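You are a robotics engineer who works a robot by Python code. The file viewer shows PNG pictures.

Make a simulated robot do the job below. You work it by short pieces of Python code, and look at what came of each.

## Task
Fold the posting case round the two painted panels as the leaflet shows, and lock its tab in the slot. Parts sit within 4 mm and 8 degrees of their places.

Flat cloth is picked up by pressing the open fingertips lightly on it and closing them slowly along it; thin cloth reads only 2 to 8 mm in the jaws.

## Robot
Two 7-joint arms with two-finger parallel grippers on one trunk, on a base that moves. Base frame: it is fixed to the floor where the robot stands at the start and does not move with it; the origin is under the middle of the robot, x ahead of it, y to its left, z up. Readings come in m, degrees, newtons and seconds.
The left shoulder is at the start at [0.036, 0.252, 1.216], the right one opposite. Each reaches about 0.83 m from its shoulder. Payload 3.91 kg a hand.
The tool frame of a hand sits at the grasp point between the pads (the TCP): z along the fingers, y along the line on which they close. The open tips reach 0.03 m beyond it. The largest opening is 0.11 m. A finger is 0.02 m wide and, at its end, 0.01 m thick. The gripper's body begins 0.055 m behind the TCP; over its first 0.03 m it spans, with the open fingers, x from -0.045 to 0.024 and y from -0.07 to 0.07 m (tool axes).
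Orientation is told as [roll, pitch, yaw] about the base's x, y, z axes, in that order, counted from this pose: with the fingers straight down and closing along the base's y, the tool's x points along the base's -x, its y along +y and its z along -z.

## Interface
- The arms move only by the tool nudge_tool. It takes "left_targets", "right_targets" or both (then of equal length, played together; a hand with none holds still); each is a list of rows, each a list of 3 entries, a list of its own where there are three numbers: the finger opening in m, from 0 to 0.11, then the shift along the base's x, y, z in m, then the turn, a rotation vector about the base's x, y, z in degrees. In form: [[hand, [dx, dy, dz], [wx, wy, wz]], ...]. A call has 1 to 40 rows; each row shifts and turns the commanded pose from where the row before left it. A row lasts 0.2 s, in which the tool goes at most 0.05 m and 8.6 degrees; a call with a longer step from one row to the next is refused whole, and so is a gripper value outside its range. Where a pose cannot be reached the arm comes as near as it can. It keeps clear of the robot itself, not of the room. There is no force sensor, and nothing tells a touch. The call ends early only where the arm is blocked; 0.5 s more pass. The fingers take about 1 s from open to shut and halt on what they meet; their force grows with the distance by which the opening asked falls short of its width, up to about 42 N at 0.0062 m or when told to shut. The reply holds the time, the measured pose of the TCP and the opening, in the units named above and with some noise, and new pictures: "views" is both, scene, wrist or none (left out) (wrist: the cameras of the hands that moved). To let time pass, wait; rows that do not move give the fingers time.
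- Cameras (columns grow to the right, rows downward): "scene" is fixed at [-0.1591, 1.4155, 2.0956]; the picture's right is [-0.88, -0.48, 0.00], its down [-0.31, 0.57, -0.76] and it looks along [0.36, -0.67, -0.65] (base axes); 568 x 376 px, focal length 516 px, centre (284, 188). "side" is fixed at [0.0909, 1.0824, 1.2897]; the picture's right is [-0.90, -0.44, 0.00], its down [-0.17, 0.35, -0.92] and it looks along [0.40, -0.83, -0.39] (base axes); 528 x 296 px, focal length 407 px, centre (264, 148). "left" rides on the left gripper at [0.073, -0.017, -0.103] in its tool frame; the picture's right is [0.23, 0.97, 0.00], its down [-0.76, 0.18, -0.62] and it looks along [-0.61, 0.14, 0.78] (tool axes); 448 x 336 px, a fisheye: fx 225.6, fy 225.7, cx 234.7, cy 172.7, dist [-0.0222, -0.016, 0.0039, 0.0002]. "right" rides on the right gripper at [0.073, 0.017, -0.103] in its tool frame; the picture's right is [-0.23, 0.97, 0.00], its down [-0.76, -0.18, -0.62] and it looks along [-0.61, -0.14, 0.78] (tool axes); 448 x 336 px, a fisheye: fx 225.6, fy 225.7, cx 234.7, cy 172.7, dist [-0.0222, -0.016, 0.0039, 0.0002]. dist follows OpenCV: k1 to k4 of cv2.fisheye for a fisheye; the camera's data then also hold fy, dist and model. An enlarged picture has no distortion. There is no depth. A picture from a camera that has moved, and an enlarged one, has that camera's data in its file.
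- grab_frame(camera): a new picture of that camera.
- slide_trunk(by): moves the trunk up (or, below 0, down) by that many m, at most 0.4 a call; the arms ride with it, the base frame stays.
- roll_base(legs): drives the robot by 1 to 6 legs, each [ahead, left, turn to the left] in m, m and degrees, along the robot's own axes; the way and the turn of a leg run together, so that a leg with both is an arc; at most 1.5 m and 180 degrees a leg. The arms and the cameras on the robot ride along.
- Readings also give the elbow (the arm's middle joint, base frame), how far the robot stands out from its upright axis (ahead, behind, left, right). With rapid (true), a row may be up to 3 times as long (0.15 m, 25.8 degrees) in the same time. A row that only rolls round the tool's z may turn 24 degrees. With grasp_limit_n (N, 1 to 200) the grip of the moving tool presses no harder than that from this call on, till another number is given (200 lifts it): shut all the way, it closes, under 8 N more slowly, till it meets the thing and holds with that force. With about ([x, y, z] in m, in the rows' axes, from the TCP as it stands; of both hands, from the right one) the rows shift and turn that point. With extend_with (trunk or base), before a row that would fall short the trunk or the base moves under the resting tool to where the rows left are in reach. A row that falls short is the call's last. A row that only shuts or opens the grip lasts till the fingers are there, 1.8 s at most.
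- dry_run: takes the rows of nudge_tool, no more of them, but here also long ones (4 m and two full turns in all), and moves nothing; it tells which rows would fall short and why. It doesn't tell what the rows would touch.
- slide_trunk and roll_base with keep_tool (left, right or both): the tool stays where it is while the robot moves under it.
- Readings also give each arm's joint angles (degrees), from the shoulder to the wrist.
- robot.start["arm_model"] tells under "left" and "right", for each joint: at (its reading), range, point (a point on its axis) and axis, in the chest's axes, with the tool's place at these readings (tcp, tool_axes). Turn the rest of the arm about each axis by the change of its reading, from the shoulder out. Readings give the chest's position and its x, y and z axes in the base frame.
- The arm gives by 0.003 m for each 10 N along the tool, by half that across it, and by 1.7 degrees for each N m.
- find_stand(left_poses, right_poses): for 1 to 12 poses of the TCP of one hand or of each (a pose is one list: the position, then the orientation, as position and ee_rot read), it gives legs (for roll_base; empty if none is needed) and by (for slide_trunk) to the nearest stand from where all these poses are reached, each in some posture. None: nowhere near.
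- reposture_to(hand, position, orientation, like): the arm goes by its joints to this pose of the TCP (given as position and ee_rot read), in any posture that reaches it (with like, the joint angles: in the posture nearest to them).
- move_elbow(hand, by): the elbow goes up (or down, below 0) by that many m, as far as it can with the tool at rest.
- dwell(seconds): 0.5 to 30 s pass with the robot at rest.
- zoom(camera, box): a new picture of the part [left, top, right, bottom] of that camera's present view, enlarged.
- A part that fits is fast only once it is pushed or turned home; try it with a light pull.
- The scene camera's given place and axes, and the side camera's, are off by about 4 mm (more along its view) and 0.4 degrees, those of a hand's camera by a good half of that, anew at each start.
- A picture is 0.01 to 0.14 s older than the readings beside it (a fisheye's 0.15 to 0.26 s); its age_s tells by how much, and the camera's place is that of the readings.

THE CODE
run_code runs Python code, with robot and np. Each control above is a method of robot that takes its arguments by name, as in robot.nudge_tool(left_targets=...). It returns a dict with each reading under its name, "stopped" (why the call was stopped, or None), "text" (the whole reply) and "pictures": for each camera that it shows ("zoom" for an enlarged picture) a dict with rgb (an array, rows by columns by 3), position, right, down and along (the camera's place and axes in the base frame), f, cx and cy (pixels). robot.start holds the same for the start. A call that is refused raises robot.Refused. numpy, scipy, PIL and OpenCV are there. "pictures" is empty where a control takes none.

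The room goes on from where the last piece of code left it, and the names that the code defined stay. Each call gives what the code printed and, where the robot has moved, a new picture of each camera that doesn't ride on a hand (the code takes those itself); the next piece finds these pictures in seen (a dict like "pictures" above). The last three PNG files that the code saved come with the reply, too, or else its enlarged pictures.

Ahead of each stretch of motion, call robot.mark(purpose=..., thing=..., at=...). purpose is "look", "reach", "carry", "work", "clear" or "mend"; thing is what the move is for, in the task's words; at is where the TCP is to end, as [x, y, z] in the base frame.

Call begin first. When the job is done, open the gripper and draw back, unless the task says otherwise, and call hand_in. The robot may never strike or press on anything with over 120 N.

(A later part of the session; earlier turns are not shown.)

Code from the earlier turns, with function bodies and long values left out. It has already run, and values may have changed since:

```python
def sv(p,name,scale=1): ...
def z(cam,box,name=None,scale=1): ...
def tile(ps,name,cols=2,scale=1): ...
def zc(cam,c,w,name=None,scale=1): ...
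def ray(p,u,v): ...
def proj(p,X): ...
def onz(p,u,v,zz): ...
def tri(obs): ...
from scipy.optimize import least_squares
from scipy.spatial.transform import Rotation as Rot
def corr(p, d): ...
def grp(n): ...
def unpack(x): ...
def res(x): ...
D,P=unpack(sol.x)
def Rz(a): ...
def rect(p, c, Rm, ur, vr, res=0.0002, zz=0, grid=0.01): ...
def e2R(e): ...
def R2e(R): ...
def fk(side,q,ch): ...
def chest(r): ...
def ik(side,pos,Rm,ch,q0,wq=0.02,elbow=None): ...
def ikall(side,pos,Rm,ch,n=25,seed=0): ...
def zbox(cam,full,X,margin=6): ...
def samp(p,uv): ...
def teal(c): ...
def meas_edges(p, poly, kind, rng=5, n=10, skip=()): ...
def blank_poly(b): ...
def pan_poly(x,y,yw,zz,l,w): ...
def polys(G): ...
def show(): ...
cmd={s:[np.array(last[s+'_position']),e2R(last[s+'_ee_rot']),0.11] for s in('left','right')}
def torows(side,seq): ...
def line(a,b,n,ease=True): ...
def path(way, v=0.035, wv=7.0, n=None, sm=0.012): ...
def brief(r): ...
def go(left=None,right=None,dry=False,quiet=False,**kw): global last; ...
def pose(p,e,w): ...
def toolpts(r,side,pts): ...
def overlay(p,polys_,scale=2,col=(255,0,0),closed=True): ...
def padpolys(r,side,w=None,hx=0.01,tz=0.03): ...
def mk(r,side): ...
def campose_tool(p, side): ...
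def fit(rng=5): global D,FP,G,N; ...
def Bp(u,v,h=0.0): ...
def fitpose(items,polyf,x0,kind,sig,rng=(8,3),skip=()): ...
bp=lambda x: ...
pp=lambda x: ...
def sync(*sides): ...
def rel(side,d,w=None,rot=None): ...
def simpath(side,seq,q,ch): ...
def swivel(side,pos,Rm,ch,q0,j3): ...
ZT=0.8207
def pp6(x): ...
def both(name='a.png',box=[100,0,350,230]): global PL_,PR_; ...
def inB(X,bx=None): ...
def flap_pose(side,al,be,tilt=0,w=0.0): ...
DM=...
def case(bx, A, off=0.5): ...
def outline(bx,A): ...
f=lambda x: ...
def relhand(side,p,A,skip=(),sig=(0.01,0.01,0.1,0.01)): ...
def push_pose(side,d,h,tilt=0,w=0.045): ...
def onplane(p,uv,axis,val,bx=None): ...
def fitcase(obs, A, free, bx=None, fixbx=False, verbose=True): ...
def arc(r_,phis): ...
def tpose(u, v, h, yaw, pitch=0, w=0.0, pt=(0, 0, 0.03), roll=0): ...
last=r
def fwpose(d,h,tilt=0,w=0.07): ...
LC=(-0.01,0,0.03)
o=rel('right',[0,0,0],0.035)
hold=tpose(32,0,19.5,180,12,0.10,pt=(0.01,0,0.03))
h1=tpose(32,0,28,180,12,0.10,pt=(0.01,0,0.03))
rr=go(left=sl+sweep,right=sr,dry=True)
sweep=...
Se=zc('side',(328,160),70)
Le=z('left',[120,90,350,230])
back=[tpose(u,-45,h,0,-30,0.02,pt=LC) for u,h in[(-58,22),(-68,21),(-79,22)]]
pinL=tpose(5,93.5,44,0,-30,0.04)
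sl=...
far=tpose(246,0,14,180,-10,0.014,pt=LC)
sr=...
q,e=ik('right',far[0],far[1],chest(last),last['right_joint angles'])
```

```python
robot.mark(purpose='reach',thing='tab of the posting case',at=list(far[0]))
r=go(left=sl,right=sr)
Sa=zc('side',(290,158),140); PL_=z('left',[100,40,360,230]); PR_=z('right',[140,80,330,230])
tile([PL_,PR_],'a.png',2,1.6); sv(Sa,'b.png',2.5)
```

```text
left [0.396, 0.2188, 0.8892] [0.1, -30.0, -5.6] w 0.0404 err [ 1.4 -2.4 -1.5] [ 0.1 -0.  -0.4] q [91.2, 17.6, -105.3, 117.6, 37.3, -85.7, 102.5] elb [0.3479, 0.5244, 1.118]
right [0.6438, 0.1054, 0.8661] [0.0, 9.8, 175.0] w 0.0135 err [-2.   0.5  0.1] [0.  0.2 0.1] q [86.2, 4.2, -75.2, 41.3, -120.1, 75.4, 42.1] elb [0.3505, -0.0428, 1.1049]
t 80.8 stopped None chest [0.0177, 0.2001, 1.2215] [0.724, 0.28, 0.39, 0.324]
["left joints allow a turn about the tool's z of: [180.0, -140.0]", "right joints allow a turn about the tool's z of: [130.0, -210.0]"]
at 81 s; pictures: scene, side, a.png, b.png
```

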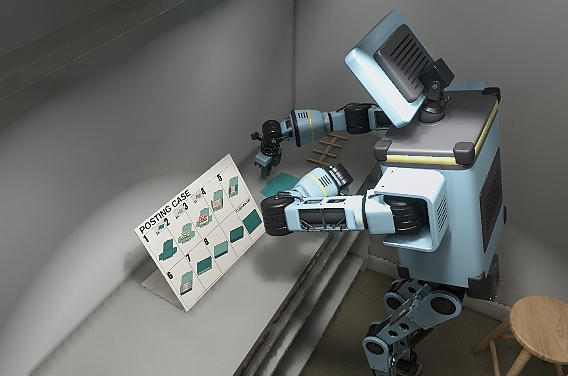

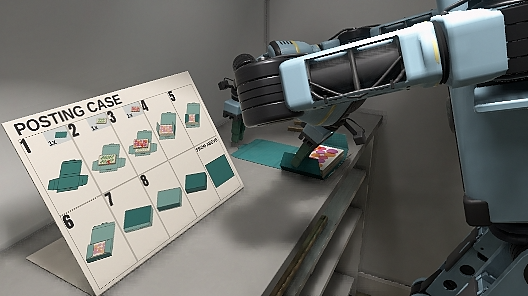

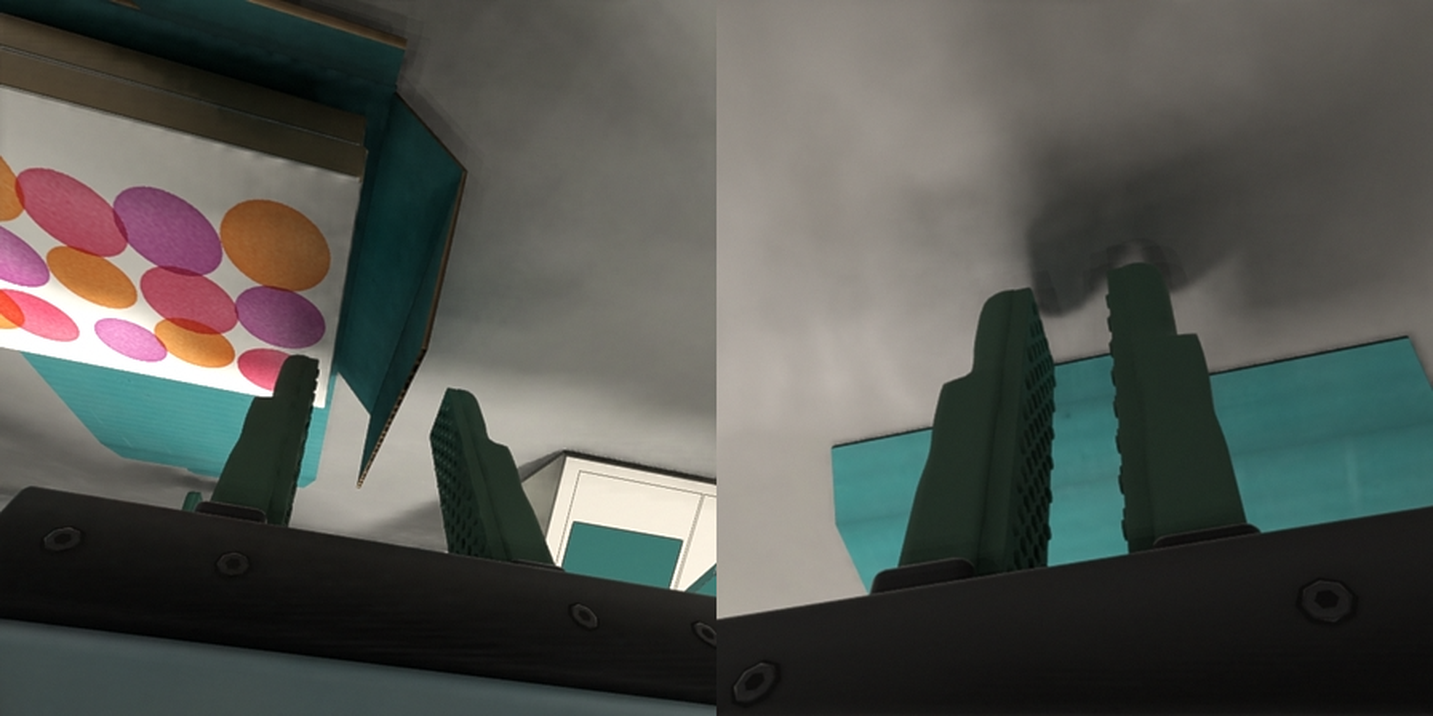

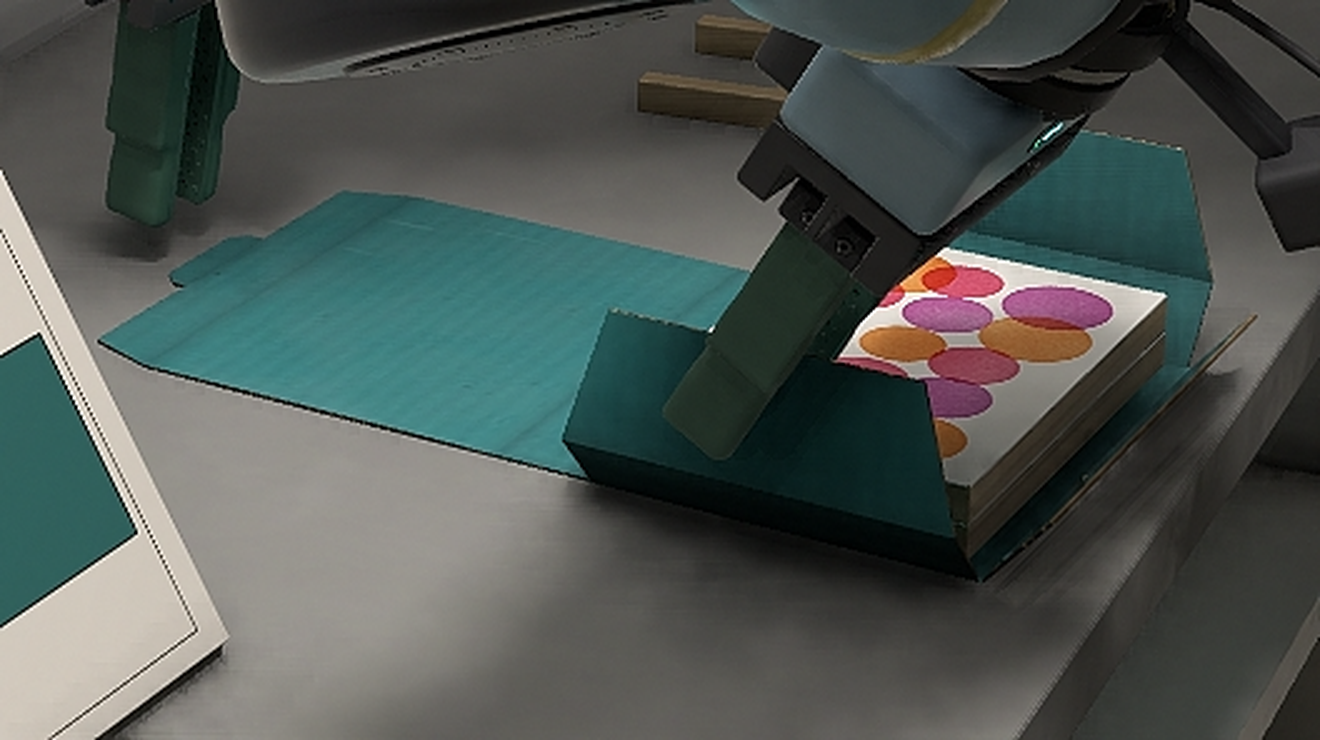

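```python
p=corr(Sa,D['side']); k=2.5; pl_=corr(PL_,D['left']); pr_=corr(PR_,D['right']); m=1.6
ob=[(p,'wL',1,(955/k,537/k),-0.5),(p,'wL',2,(563/k,440/k),-0.5),(p,'fL',1,(925/k,381/k),-0.5),(p,'fL',2,(608/k,311/k),-0.5),(p,'wL',0,(978/k,580/k),-0.5),(p,'fw',1,(1255/k,316/k),0),(p,'wR',1,(1211/k,283/k),0.5),(p,'lip',1,(343/k,191/k),0.5),(p,'lip',2,(98/k,340/k),0.5),
 (pl_,'fw',2,(406/m,44/m),0),(pl_,'wL',1,(465/m,172/m),0),(pl_,'fL',1,(424/m,350/m),0),(pl_,'fL',2,(359/m,487/m),0),
 (pr_,'lip',2,((832-717)/m,447/m),0.5),(pr_,'lip',1,((1408-717)/m,338/m),0.5)]
bx,A=fitcase(ob,dict(aL=49,bL=45,aR=54,bR=41,fw=55),['aL','bL','aR','fw']); BX=bx
robot.mark(purpose='work',thing='left flap of the posting case',at=list(cmd['left'][0]+[0,-0.004,0.013]))
d=Rz(BX[2])@np.array([0,-0.004,0.013])
r=go(left=[rel('left',[0,0.001,0],0.0)],grasp_limit_n=15,quiet=True)
r=go(left=line(cmd['left'],rel('left',d),4))
Sa=zc('side',(290,158),140); Sb=zc('side',(243,148),36); PR_=z('right',[140,80,330,230])
sv(Sa,'a.png',2.5); tile([overlay(corr(Sb,D['side']),[case(BX,{})[k] for k in('lip','tab')],1.8),overlay(corr(PR_,D['right']),[case(BX,{})[k] for k in('lip','tab')],1.8)],'b.png',2)
```

```text
[0.3955 0.1286] -5.2211737444094295 {'aL': 48.9, 'bL': 44.4, 'aR': 60.3, 'bR': 41, 'fw': 50.2} res [-0.4  1.9 -0.3  0.9 -0.8  2.  -0.2  0.5 -0.1  2.3  1.7  1.   0.3 -0.5  1.2  0.5  0.8  0.1 -1.1  0.3 -1.8  0.9 -0.1  0.5 -1.5  1.  -1.9  0.6 -0.1
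  1.6]
left [0.3953, 0.2165, 0.9026] [0.0, -30.0, -5.6] w 0.0002 err [ 1.1 -1.7 -1.1] [ 0.   0.  -0.5] q [92.1, 17.4, -103.9, 118.7, 38.7, -87.2, 102.3] elb [0.3499, 0.5266, 1.1251]
right [0.6437, 0.1053, 0.8658] [0.0, 9.8, 175.0] w 0.0135 err [-2.1  0.4 -0.2] [0.  0.2 0.1] q [86.1, 4.2, -75.2, 41.4, -120.1, 75.4, 42.1] elb [0.3488, -0.0498, 1.1034]
t 83.6 stopped None chest [0.0179, 0.2, 1.2215] [0.723, 0.28, 0.389, 0.324]
["left joints allow a turn about the tool's z of: [190.0, -140.0]"]
at 84 s; pictures: scene, side, a.png, b.png
```

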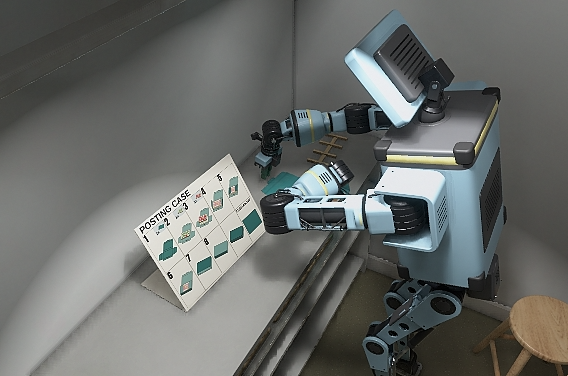

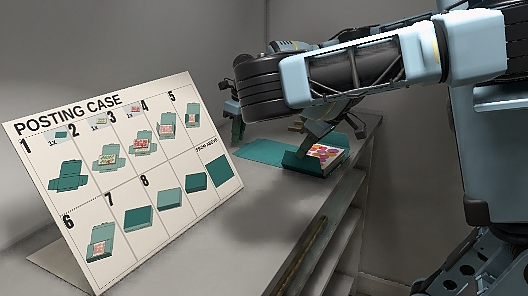

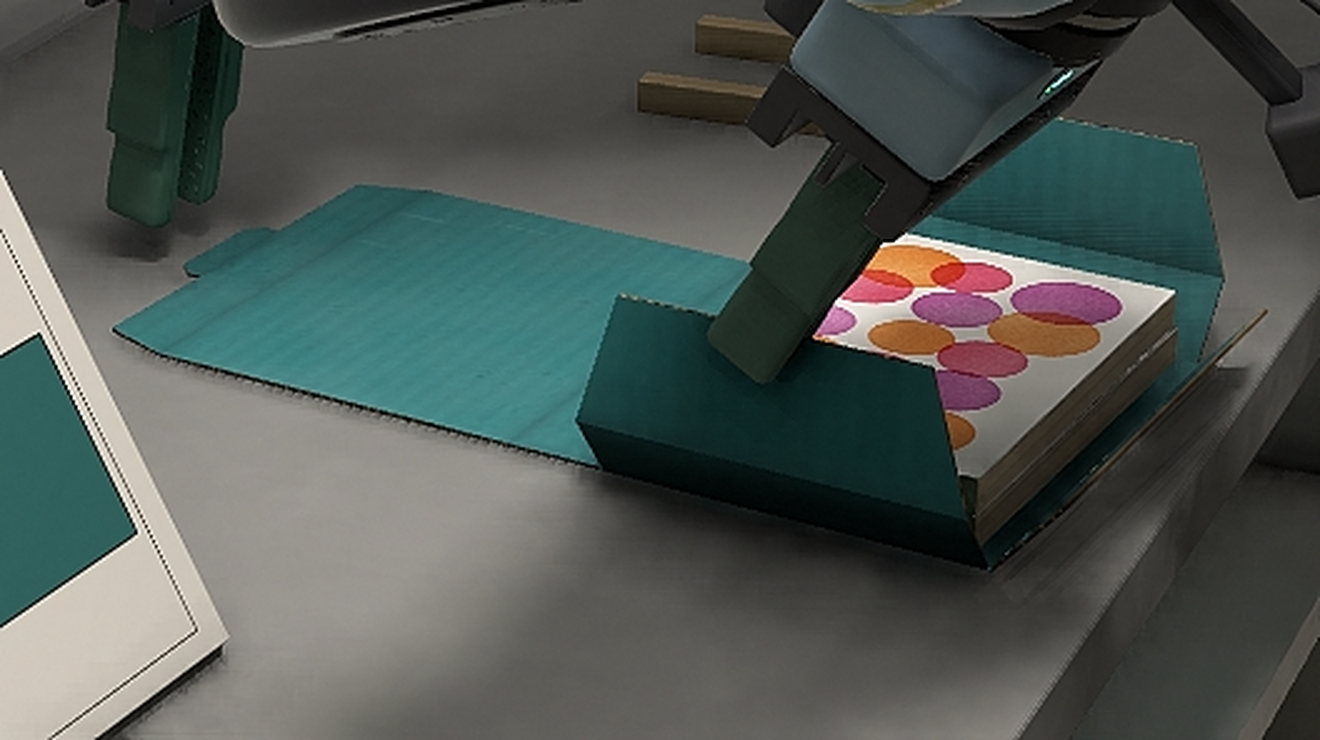

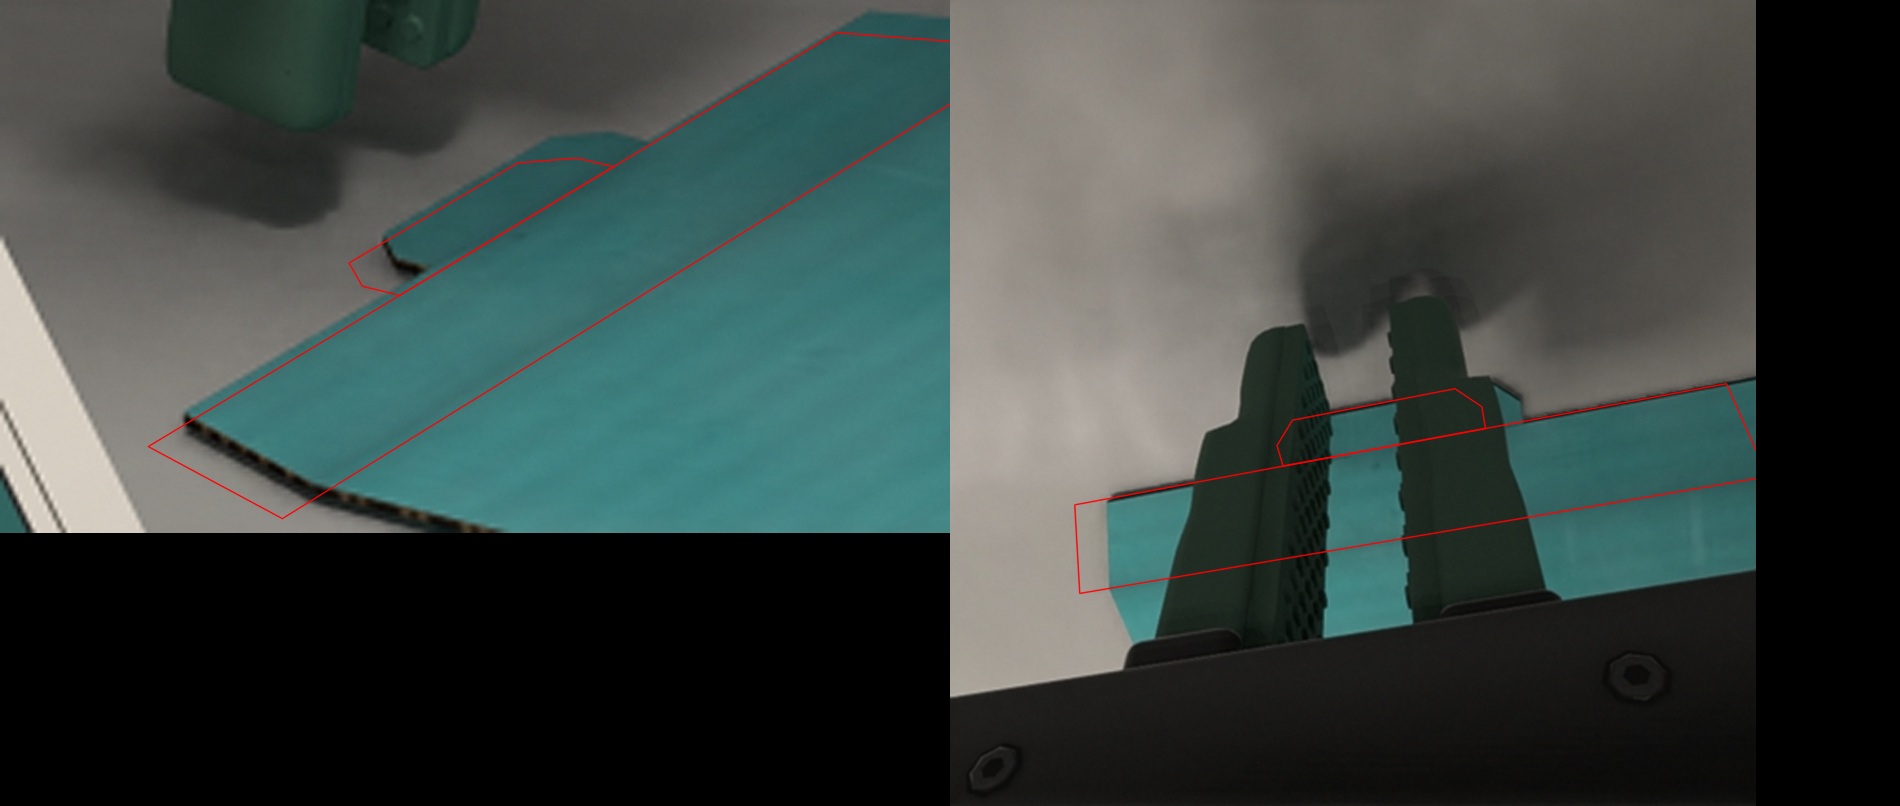

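```python
robot.mark(purpose='mend',thing='left flap of the posting case',at=list(cmd['left'][0]+[0,0,0.006]))
r=go(left=[rel('left',[0,0,0],0.0)]*2,grasp_limit_n=200)
r=go(left=line(cmd['left'],rel('left',[0,0,0.005]),3))
Sa2=zc('side',(290,158),140); Sb2=zc('side',(243,148),36); PR_=z('right',[140,80,330,230]); PL_=z('left',[140,80,330,230])
sv(Sa2,'a.png',2.5); tile([overlay(corr(Sb2,D['side']),[case(BX,{})[k] for k in('lip','tab')],1.8),overlay(corr(PL_,D['left']),[],1.8)],'b.png',2)
```

```text
left [0.3954, 0.2165, 0.9024] [0.1, -30.0, -5.6] w 0.0002 err [ 1.2 -1.7 -1.3] [ 0.1 -0.  -0.4] q [92.1, 17.4, -103.9, 118.6, 38.7, -87.2, 102.3] elb [0.3499, 0.5266, 1.1251]
right [0.6437, 0.1053, 0.8658] [0.0, 9.8, 175.0] w 0.0135 err [-2.1  0.4 -0.2] [0.  0.2 0.1] q [86.1, 4.2, -75.2, 41.4, -120.1, 75.4, 42.1] elb [0.3488, -0.0498, 1.1034]
t 84.1 stopped None chest [0.0178, 0.2001, 1.2215] [0.723, 0.28, 0.389, 0.324]
["left joints allow a turn about the tool's z of: [190.0, -140.0]"]
left [0.3942, 0.2169, 0.908] [0.1, -30.0, -5.6] w 0.0002 err [ 0.  -1.3 -0.7] [ 0.1 -0.  -0.4] q [92.5, 17.4, -103.3, 119.1, 39.4, -87.9, 102.2] elb [0.3514, 0.5226, 1.1256]
right [0.6437, 0.1053, 0.8658] [0.0, 9.8, 175.0] w 0.0135 err [-2.1  0.4 -0.2] [0.  0.2 0.1] q [86.1, 4.2, -75.2, 41.4, -120.1, 75.4, 42.1] elb [0.3488, -0.0498, 1.1034]
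t 85.3 stopped None chest [0.0179, 0.2001, 1.2215] [0.723, 0.28, 0.388, 0.324]
["left joints allow a turn about the tool's z of: [190.0, -140.0]"]
at 85 s; pictures: scene, side, a.png, b.png
```

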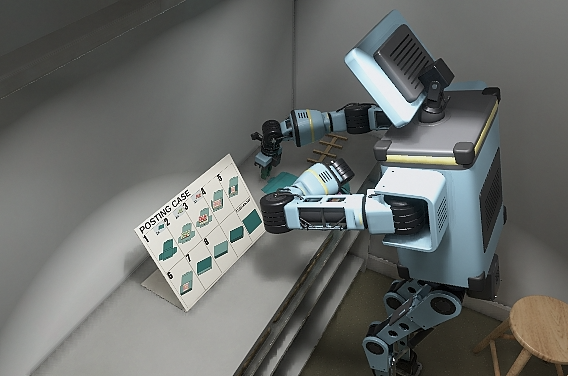

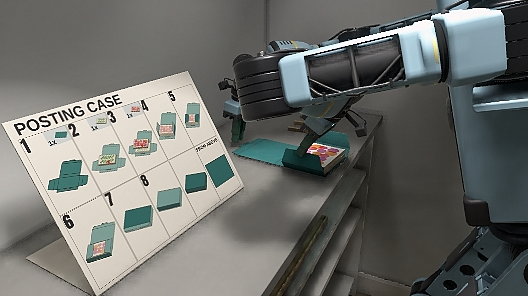

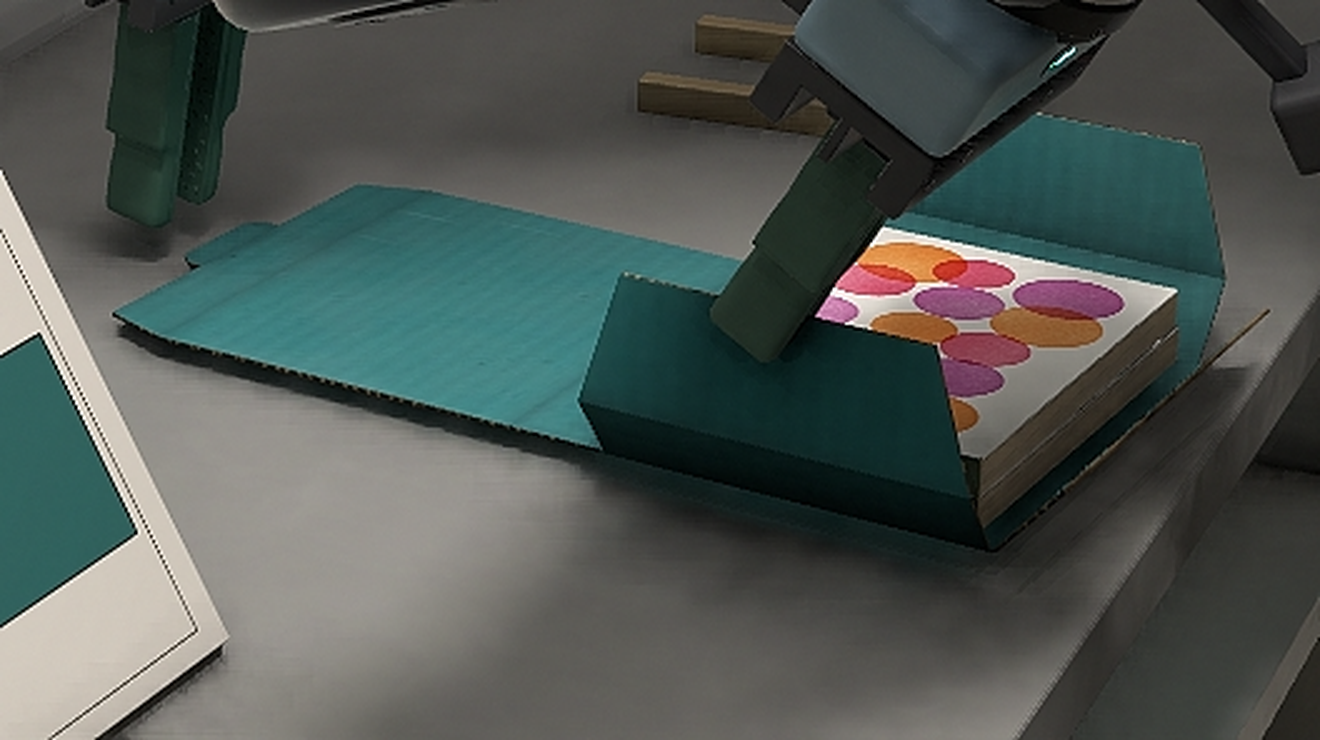

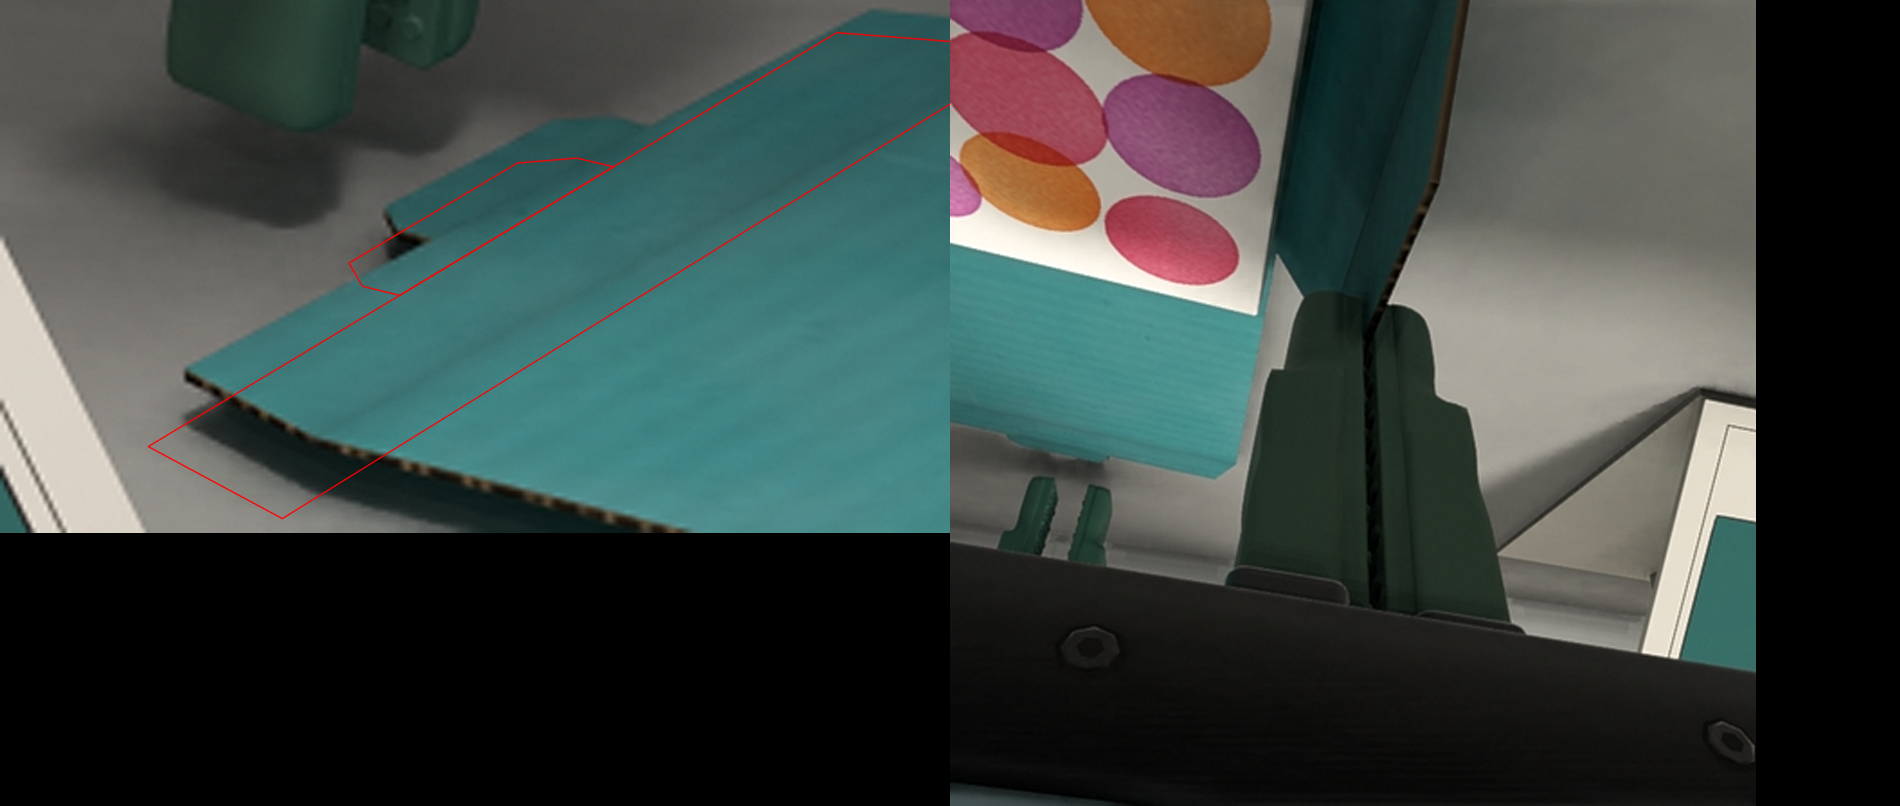

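```python
BX=np.r_[Bp(0.0007,-0.008)[:2],BX[2]]
t0=tpose(244.5,0,0.6,180,-10,0.014,pt=LC)
robot.mark(purpose='reach',thing='tab of the posting case',at=list(t0[0]))
r=go(left=line(cmd['left'],rel('left',[0,0,0.005]),4),right=path([cmd['right'],tpose(245,0,7,180,-10,0.014,pt=LC),t0],n=4))
Sb2=zc('side',(243,148),36); PR_=z('right',[170,110,310,215]); Cb=zc('scene',(268,180),36)
def rolled(c,ang):
    o=Bp(0,-DM['hv']); Rm=Rot.from_rotvec(Rz(BX[2])[:,0]*np.radians(ang)).as_matrix()
    return {k:(v-o)@Rm.T+o for k,v in c.items()}
cr=rolled(case(BX,{}),4.0)
tile([overlay(corr(Sb2,D['side']),[cr[k] for k in('lip','tab')]+padpolys(last,'right'),1.8),overlay(corr(PR_,D['right']),[cr[k] for k in('lip','tab')],1.8),overlay(corr(Cb,D['scene']),[cr[k] for k in('lip','tab')],1.6)],'a.png',2)
print(inB(toolpts(last,'right',LC)))
```

```text
left [0.3966, 0.2177, 0.9141] [0.1, -30.0, -5.6] w 0.0002 err [ 2.4 -0.5  0.4] [ 0.1 -0.  -0.4] q [93.5, 17.5, -103.3, 119.6, 40.4, -87.8, 102.4] elb [0.3524, 0.5243, 1.1313]
right [0.6436, 0.0984, 0.8519] [0.0, 9.8, 175.0] w 0.0135 err [-0.   0.5 -0.7] [0.  0.2 0.2] q [85.0, 5.0, -75.4, 41.4, -120.4, 74.2, 41.8] elb [0.3501, -0.0524, 1.1025]
t 86.6 stopped None chest [0.0179, 0.2001, 1.2214] [0.722, 0.28, 0.389, 0.328]
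["left joints allow a turn about the tool's z of: [200.0, -140.0]", "right joints allow a turn about the tool's z of: [140.0, -210.0]"]
[[244.3255   0.4914  -0.0643]]
at 87 s; pictures: scene, side, a.png
```

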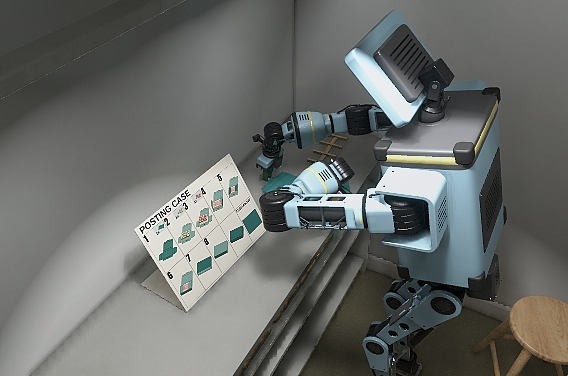

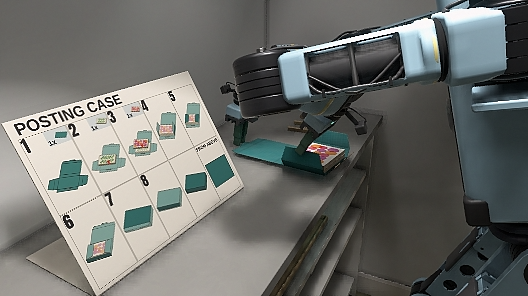

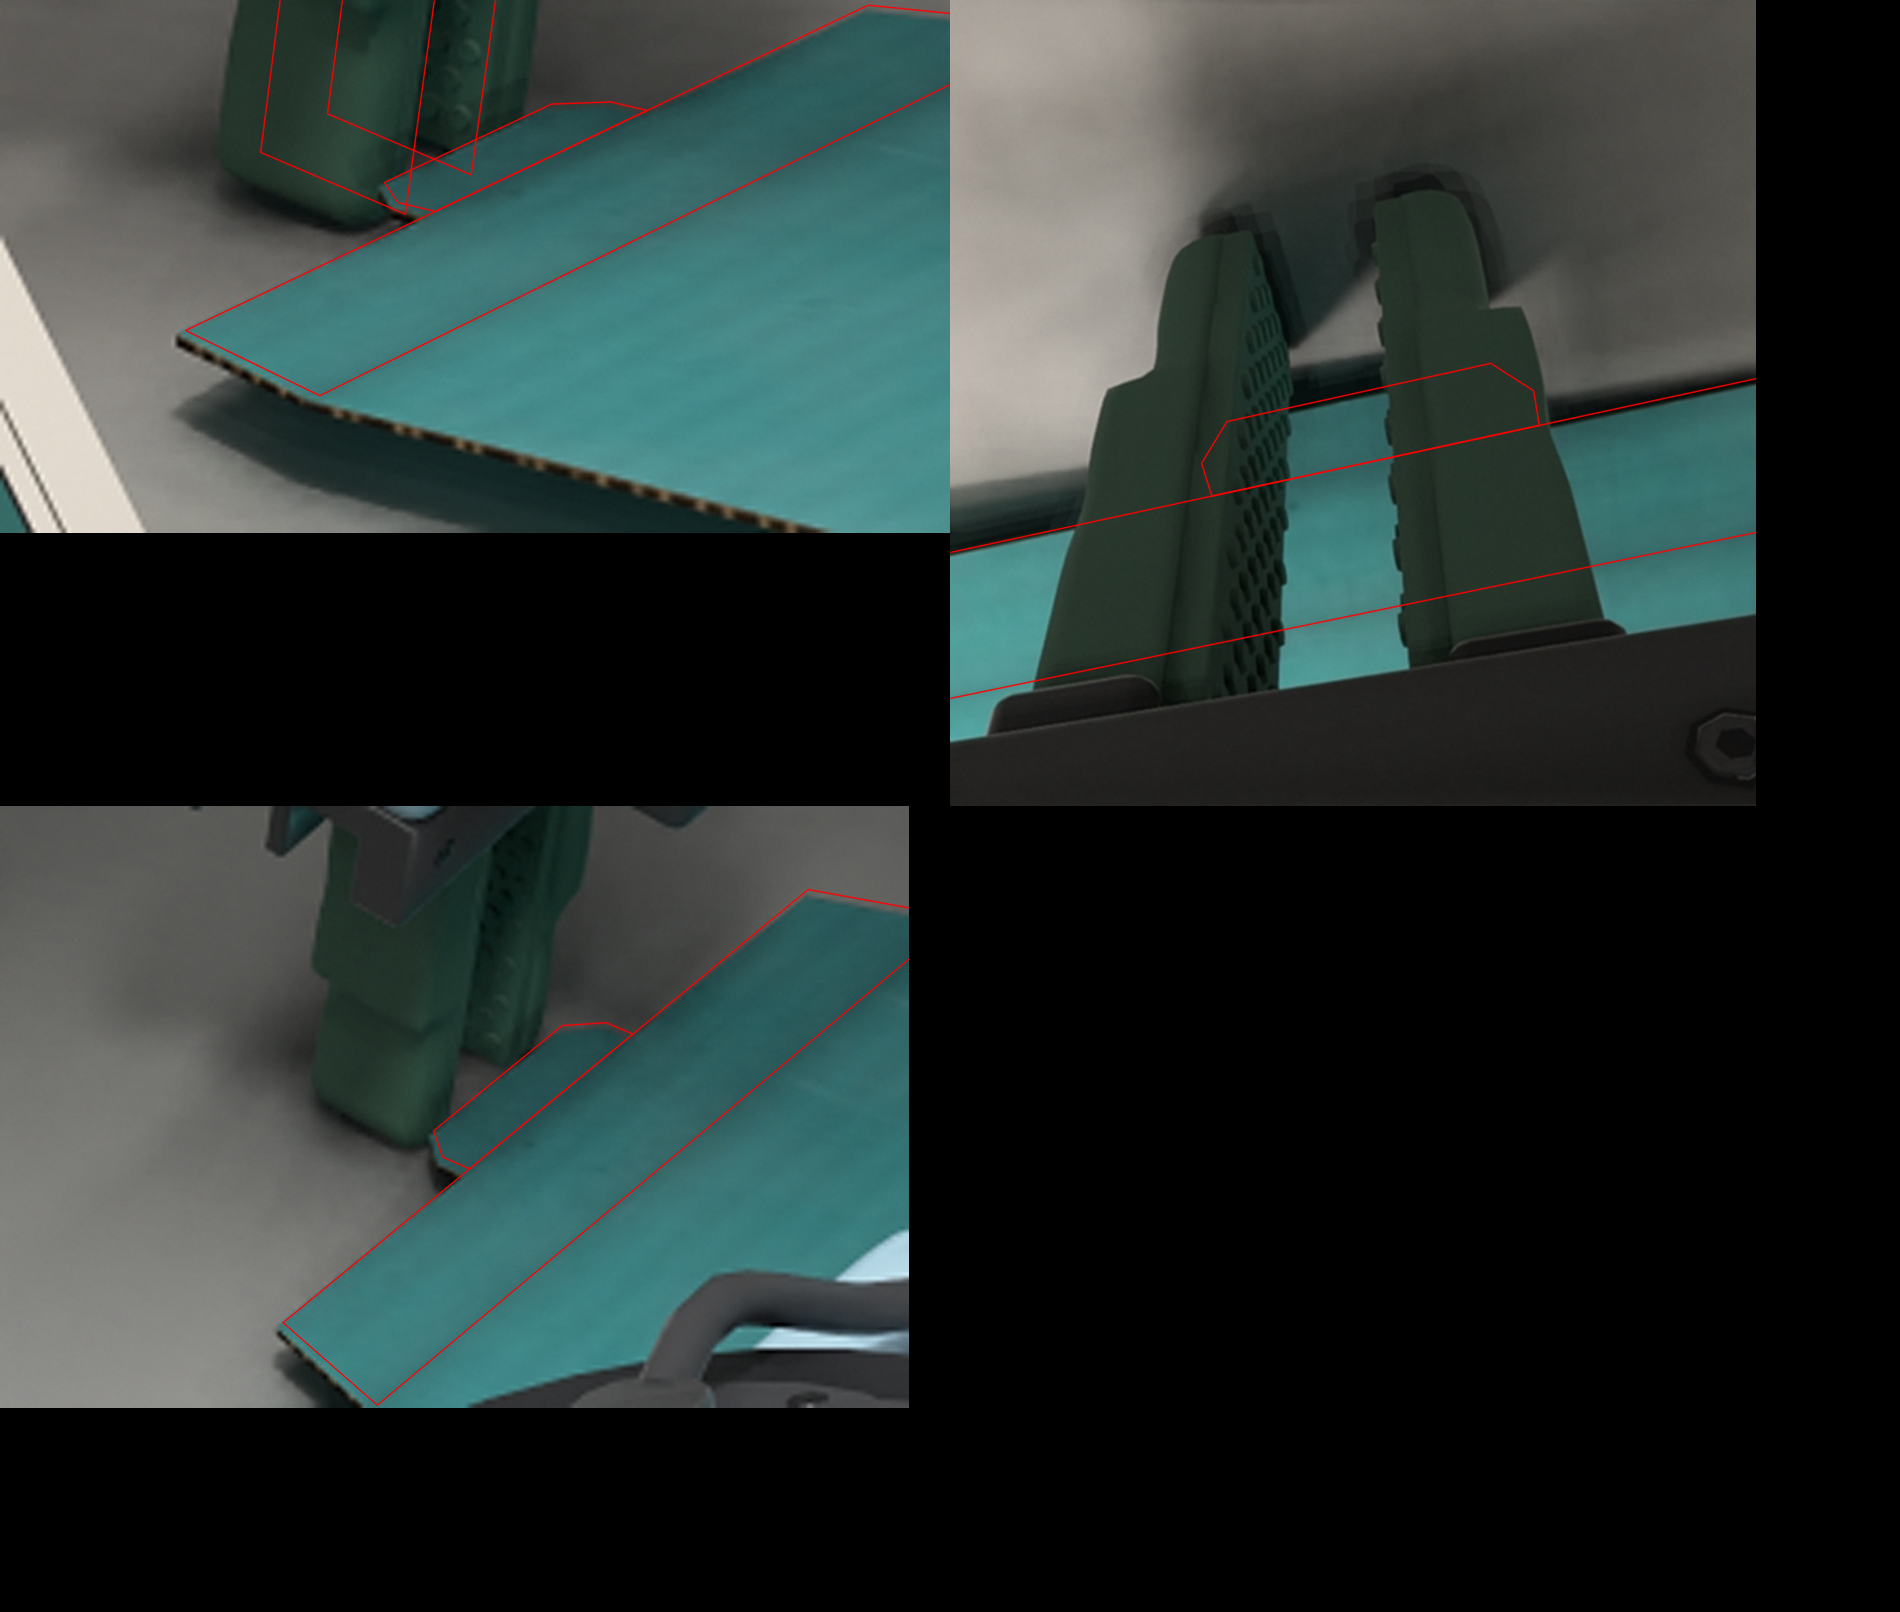

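```python
robot.mark(purpose='work',thing='tab of the posting case',at=list(tpose(222,0,7,180,-10,0.014,pt=LC)[0]))
seq=[tpose(u,0,h,180,-10,0.014,pt=LC) for u,h in[(242,2.6),(240.4,3.2),(239.6,5.0),(238.6,7.2),(237.2,9.2),(235.3,11.0)]]
r=go(right=seq)
Sb2=zc('side',(246,146),40); PR_=z('right',[170,110,310,215]); Cb=zc('scene',(268,180),36); Sa=zc('side',(290,158),140)
tile([overlay(corr(Sb2,D['side']),[cr[k] for k in('lip','tab')],1.6),overlay(corr(Sa,D['side']),[],1.6),overlay(corr(Cb,D['scene']),[cr[k] for k in('lip','tab')],1.4),overlay(corr(PR_,D['right']),[cr[k] for k in('lip','tab')],1.2)],'a.png',2)
print(inB(toolpts(last,'right',LC)))
```

```text
left [0.3933, 0.2181, 0.9135] [-0.2, -29.4, -5.4] w 0.0002 err [-0.9 -0.1 -0.2] [-0.1  0.6 -0.4] q [93.4, 17.8, -103.1, 119.8, 40.8, -87.5, 102.3] elb [0.3517, 0.5255, 1.1318]
right [0.635, 0.1002, 0.8628] [0.1, 10.3, 174.8] w 0.0134 err [ 0.5  1.5 -0.2] [-0.1 -0.3  0. ] q [85.0, 7.8, -75.7, 48.3, -121.0, 76.3, 45.6] elb [0.3487, -0.0684, 1.0948]
t 88.4 stopped None chest [0.0179, 0.2001, 1.2213] [0.712, 0.28, 0.391, 0.345]
["right joints allow a turn about the tool's z of: [130.0, -220.0]"]
[[235.8704   1.4657  10.7955]]
at 89 s; pictures: scene, side, a.png
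```

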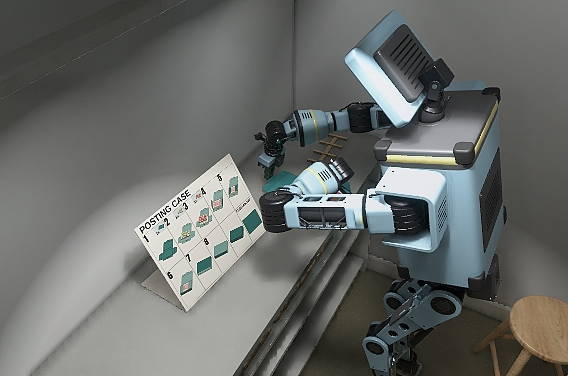

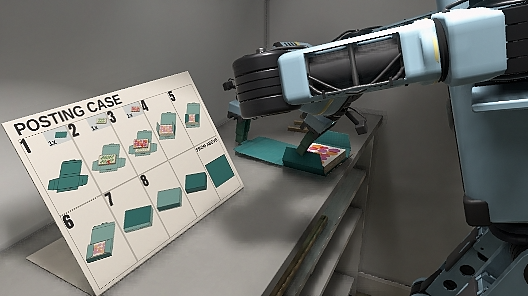

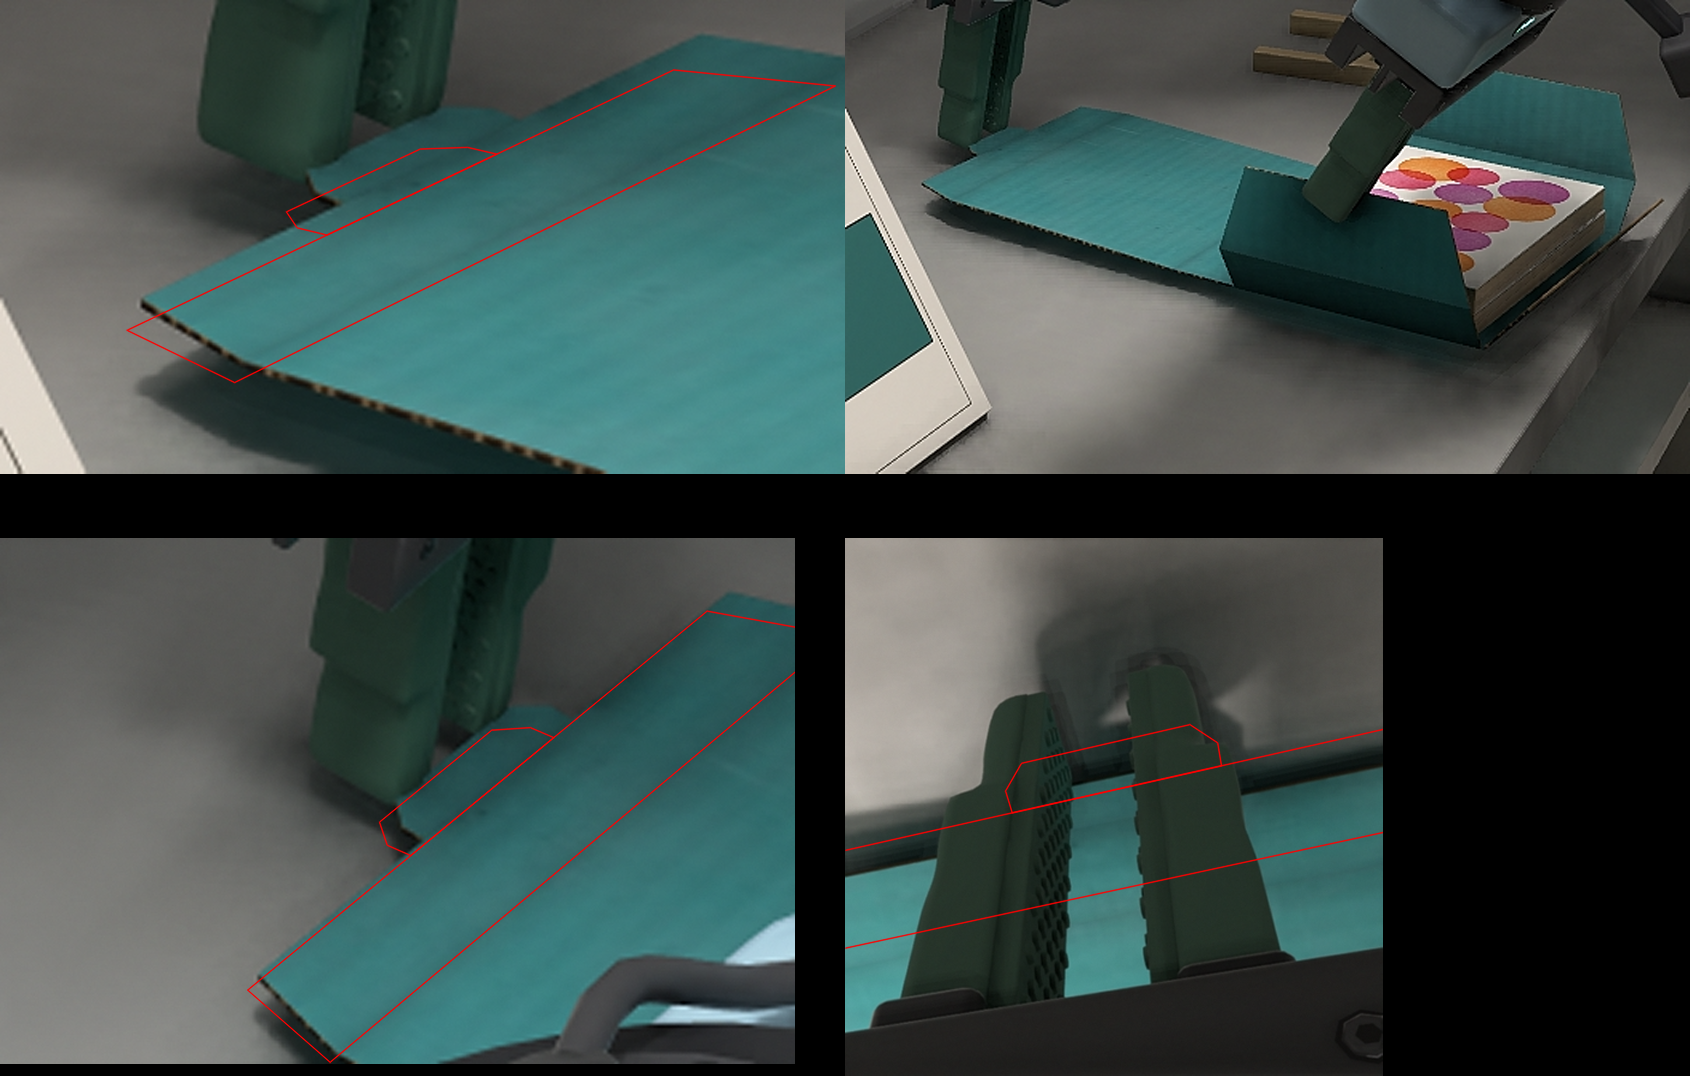

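```python
def case2(bx,A,off=0.5):
    c=case(bx,A,off)
    if A.get('roll',0):
        o=np.array([bx[0],bx[1],ZT])+Rz(bx[2])@[0,-DM['hv'],0]; Rm=Rot.from_rotvec(Rz(bx[2])[:,0]*np.radians(A['roll'])).as_matrix()
        c={k:(v-o)@Rm.T+o for k,v in c.items()}
    if A.get('pitch',0):
        o=np.array([bx[0],bx[1],ZT])+Rz(bx[2])@[-DM['hu'],0,0]; Rm=Rot.from_rotvec(-Rz(bx[2])[:,1]*np.radians(A['pitch'])).as_matrix()
        c={k:(v-o)@Rm.T+o for k,v in c.items()}
    return c
def fitcase(obs,A,free,bx=None,sig=(0.004,0.004,0.04),asig=60,verbose=True):
    bx=np.array(BX if bx is None else bx)
    def f(x):
        a=dict(A); a.update({k:v for k,v in zip(free,x[3:])}); r=[]; cs={}
        for p,part,i,uv,off in obs:
            if off not in cs: cs[off]=case2(x[:3],a,off)
            X=cs[off][part][i]; dist=(X-p['position'])@p['along']
            r+=list((proj(p,X)[0]-np.array(uv))*dist/p['f']/0.0005)
        return np.r_[r,(x[:3]-bx)/np.array(sig),(x[3:]-[A.get(k,0) for k in free])/asig]
    s=least_squares(f,np.r_[bx,[A.get(k,0) for k in free]],x_scale=[0.001,0.001,0.01]+[1]*len(free))
    a=dict(A); a.update({k:round(float(v),1) for k,v in zip(free,s.x[3:])})
    if verbose: print(s.x[:2],np.round(np.degrees(s.x[2]),2),a,'res mm',np.round(s.fun[:2*len(obs)]/2,1))
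    return s.x[:3],a
p=corr(Sb2,D['side']); k=1.6; ps_=corr(Sa,D['side']); pc=corr(Cb,D['scene']); m=1.4
ob=[(p,'lip',2,(141/k,300/k),0.5),(p,'lip',1,(702/k,35/k),0.5),(p,'lip',3,(240/k,361/k),0.5),(p,'tab',5,(341/k,204/k),0.5),(p,'tab',0,(520/k,120/k),0.5),(p,'tab',3,(308/k,171/k),0.5),(p,'tab',2,(441/k,109/k),0.5),
 (pc,'lip',2,(259/m,(975-538)/m),0.5),(pc,'lip',1,(730/m,(591-538)/m),0.5),(pc,'tab',5,(424/m,(839-538)/m),0.5),(pc,'tab',0,(568/m,(723-538)/m),0.5),(pc,'tab',2,(513/m,(706-538)/m),0.5),
 (ps_,'wL',0,((1478-845)/k,347/k),-0.5),(ps_,'wL',3,((1233-845)/k,286/k),-0.5),(ps_,'wR',1,((1635-845)/k,183/k),0.5),(ps_,'fw',1,((1663-845)/k,200/k),0)]
bx,A=fitcase(ob,dict(aL=55,bL=40,aR=54,bR=41,fw=52,roll=4),['roll','bw','lid','lip','tab'])
c=case2(bx,A,0)
print([inB(c[k][0]/2+c[k][-1]/2)[0] for k in('bw','lid','lip','tab')],inB(c['tab'][2]/2+c['tab'][3]/2))
```

```text
[0.3926 0.1248] -6.11 {'aL': 55, 'bL': 40, 'aR': 54, 'bR': 41, 'fw': 52, 'roll': 3.8, 'bw': 1.6, 'lid': 0.0, 'lip': 2.2, 'tab': 3.8} res mm [-0.1 -0.3 -0.3  0.6  0.8  0.   0.6 -0.1 -0.1  0.4 -0.2 -0.   0.3 -0.1 -0.1 -0.6 -0.3  0.6  0.2 -0.2  0.6 -0.4 -0.5  0.1  0.3  1.1  0.3 -0.2 -0.5
 -0.4 -1.   0.4]
[array([55.3776,  2.8473,  5.7981]), array([84.8617,  2.3338,  6.6199]), array([204.0973,   0.257 ,   9.9437]), array([227.0424,  -0.2012,  11.4646])] [[236.952   -0.4432  12.7843]]
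at 89 s; pictures: none, as the robot has not moved
```

```python
robot.mark(purpose='reach',thing='lid of the posting case',at=list(tpose(234,0,0.8,180,-10,0.056,pt=LC)[0]))
seq=[tpose(u,0,h,180,-10,w,pt=LC) for u,h,w in[(239,7,0.014),(244,3,0.014),(245,2,0.03),(245,1.2,0.056),(244,0.8,0.056),(239,0.8,0.056),(235,0.8,0.056)]]
r=go(right=seq)
Sb2=zc('side',(246,146),40); PR_=z('right',[150,100,330,225]); Cb=zc('scene',(268,180),36); Sa=zc('side',(290,158),140)
tile([overlay(corr(Sb2,D['side']),[cr[k] for k in('lip','tab')],1.6),overlay(corr(Sa,D['side']),[cr[k] for k in('lip','wL','fw')],1.6),overlay(corr(Cb,D['scene']),[cr[k] for k in('lip','tab')],1.4),overlay(corr(PR_,D['right']),[cr[k] for k in('lip','tab')],1.2)],'a.png',2)
print(inB(toolpts(last,'right',LC)))
```

```text
left [0.3964, 0.2174, 0.9124] [-0.3, -30.0, -5.0] w 0.0002 err [ 2.2 -0.8 -1.3] [-0.3  0.  -0.1] q [93.4, 17.7, -103.2, 119.7, 40.2, -87.7, 102.7] elb [0.3507, 0.5252, 1.1348]
right [0.6334, 0.0994, 0.852] [0.0, 10.0, 174.8] w 0.0563 err [-0.8  0.6 -0.8] [-0.  0.  0.] q [84.3, 7.1, -76.0, 46.6, -121.0, 75.1, 44.8] elb [0.3458, -0.0627, 1.0952]
t 90.6 stopped None chest [0.0179, 0.2, 1.2213] [0.712, 0.28, 0.39, 0.341]
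["right joints allow a turn about the tool's z of: [130.0, -220.0]"]
[[234.1859   0.5757   0.0193]]
at 91 s; pictures: scene, side, a.png
```

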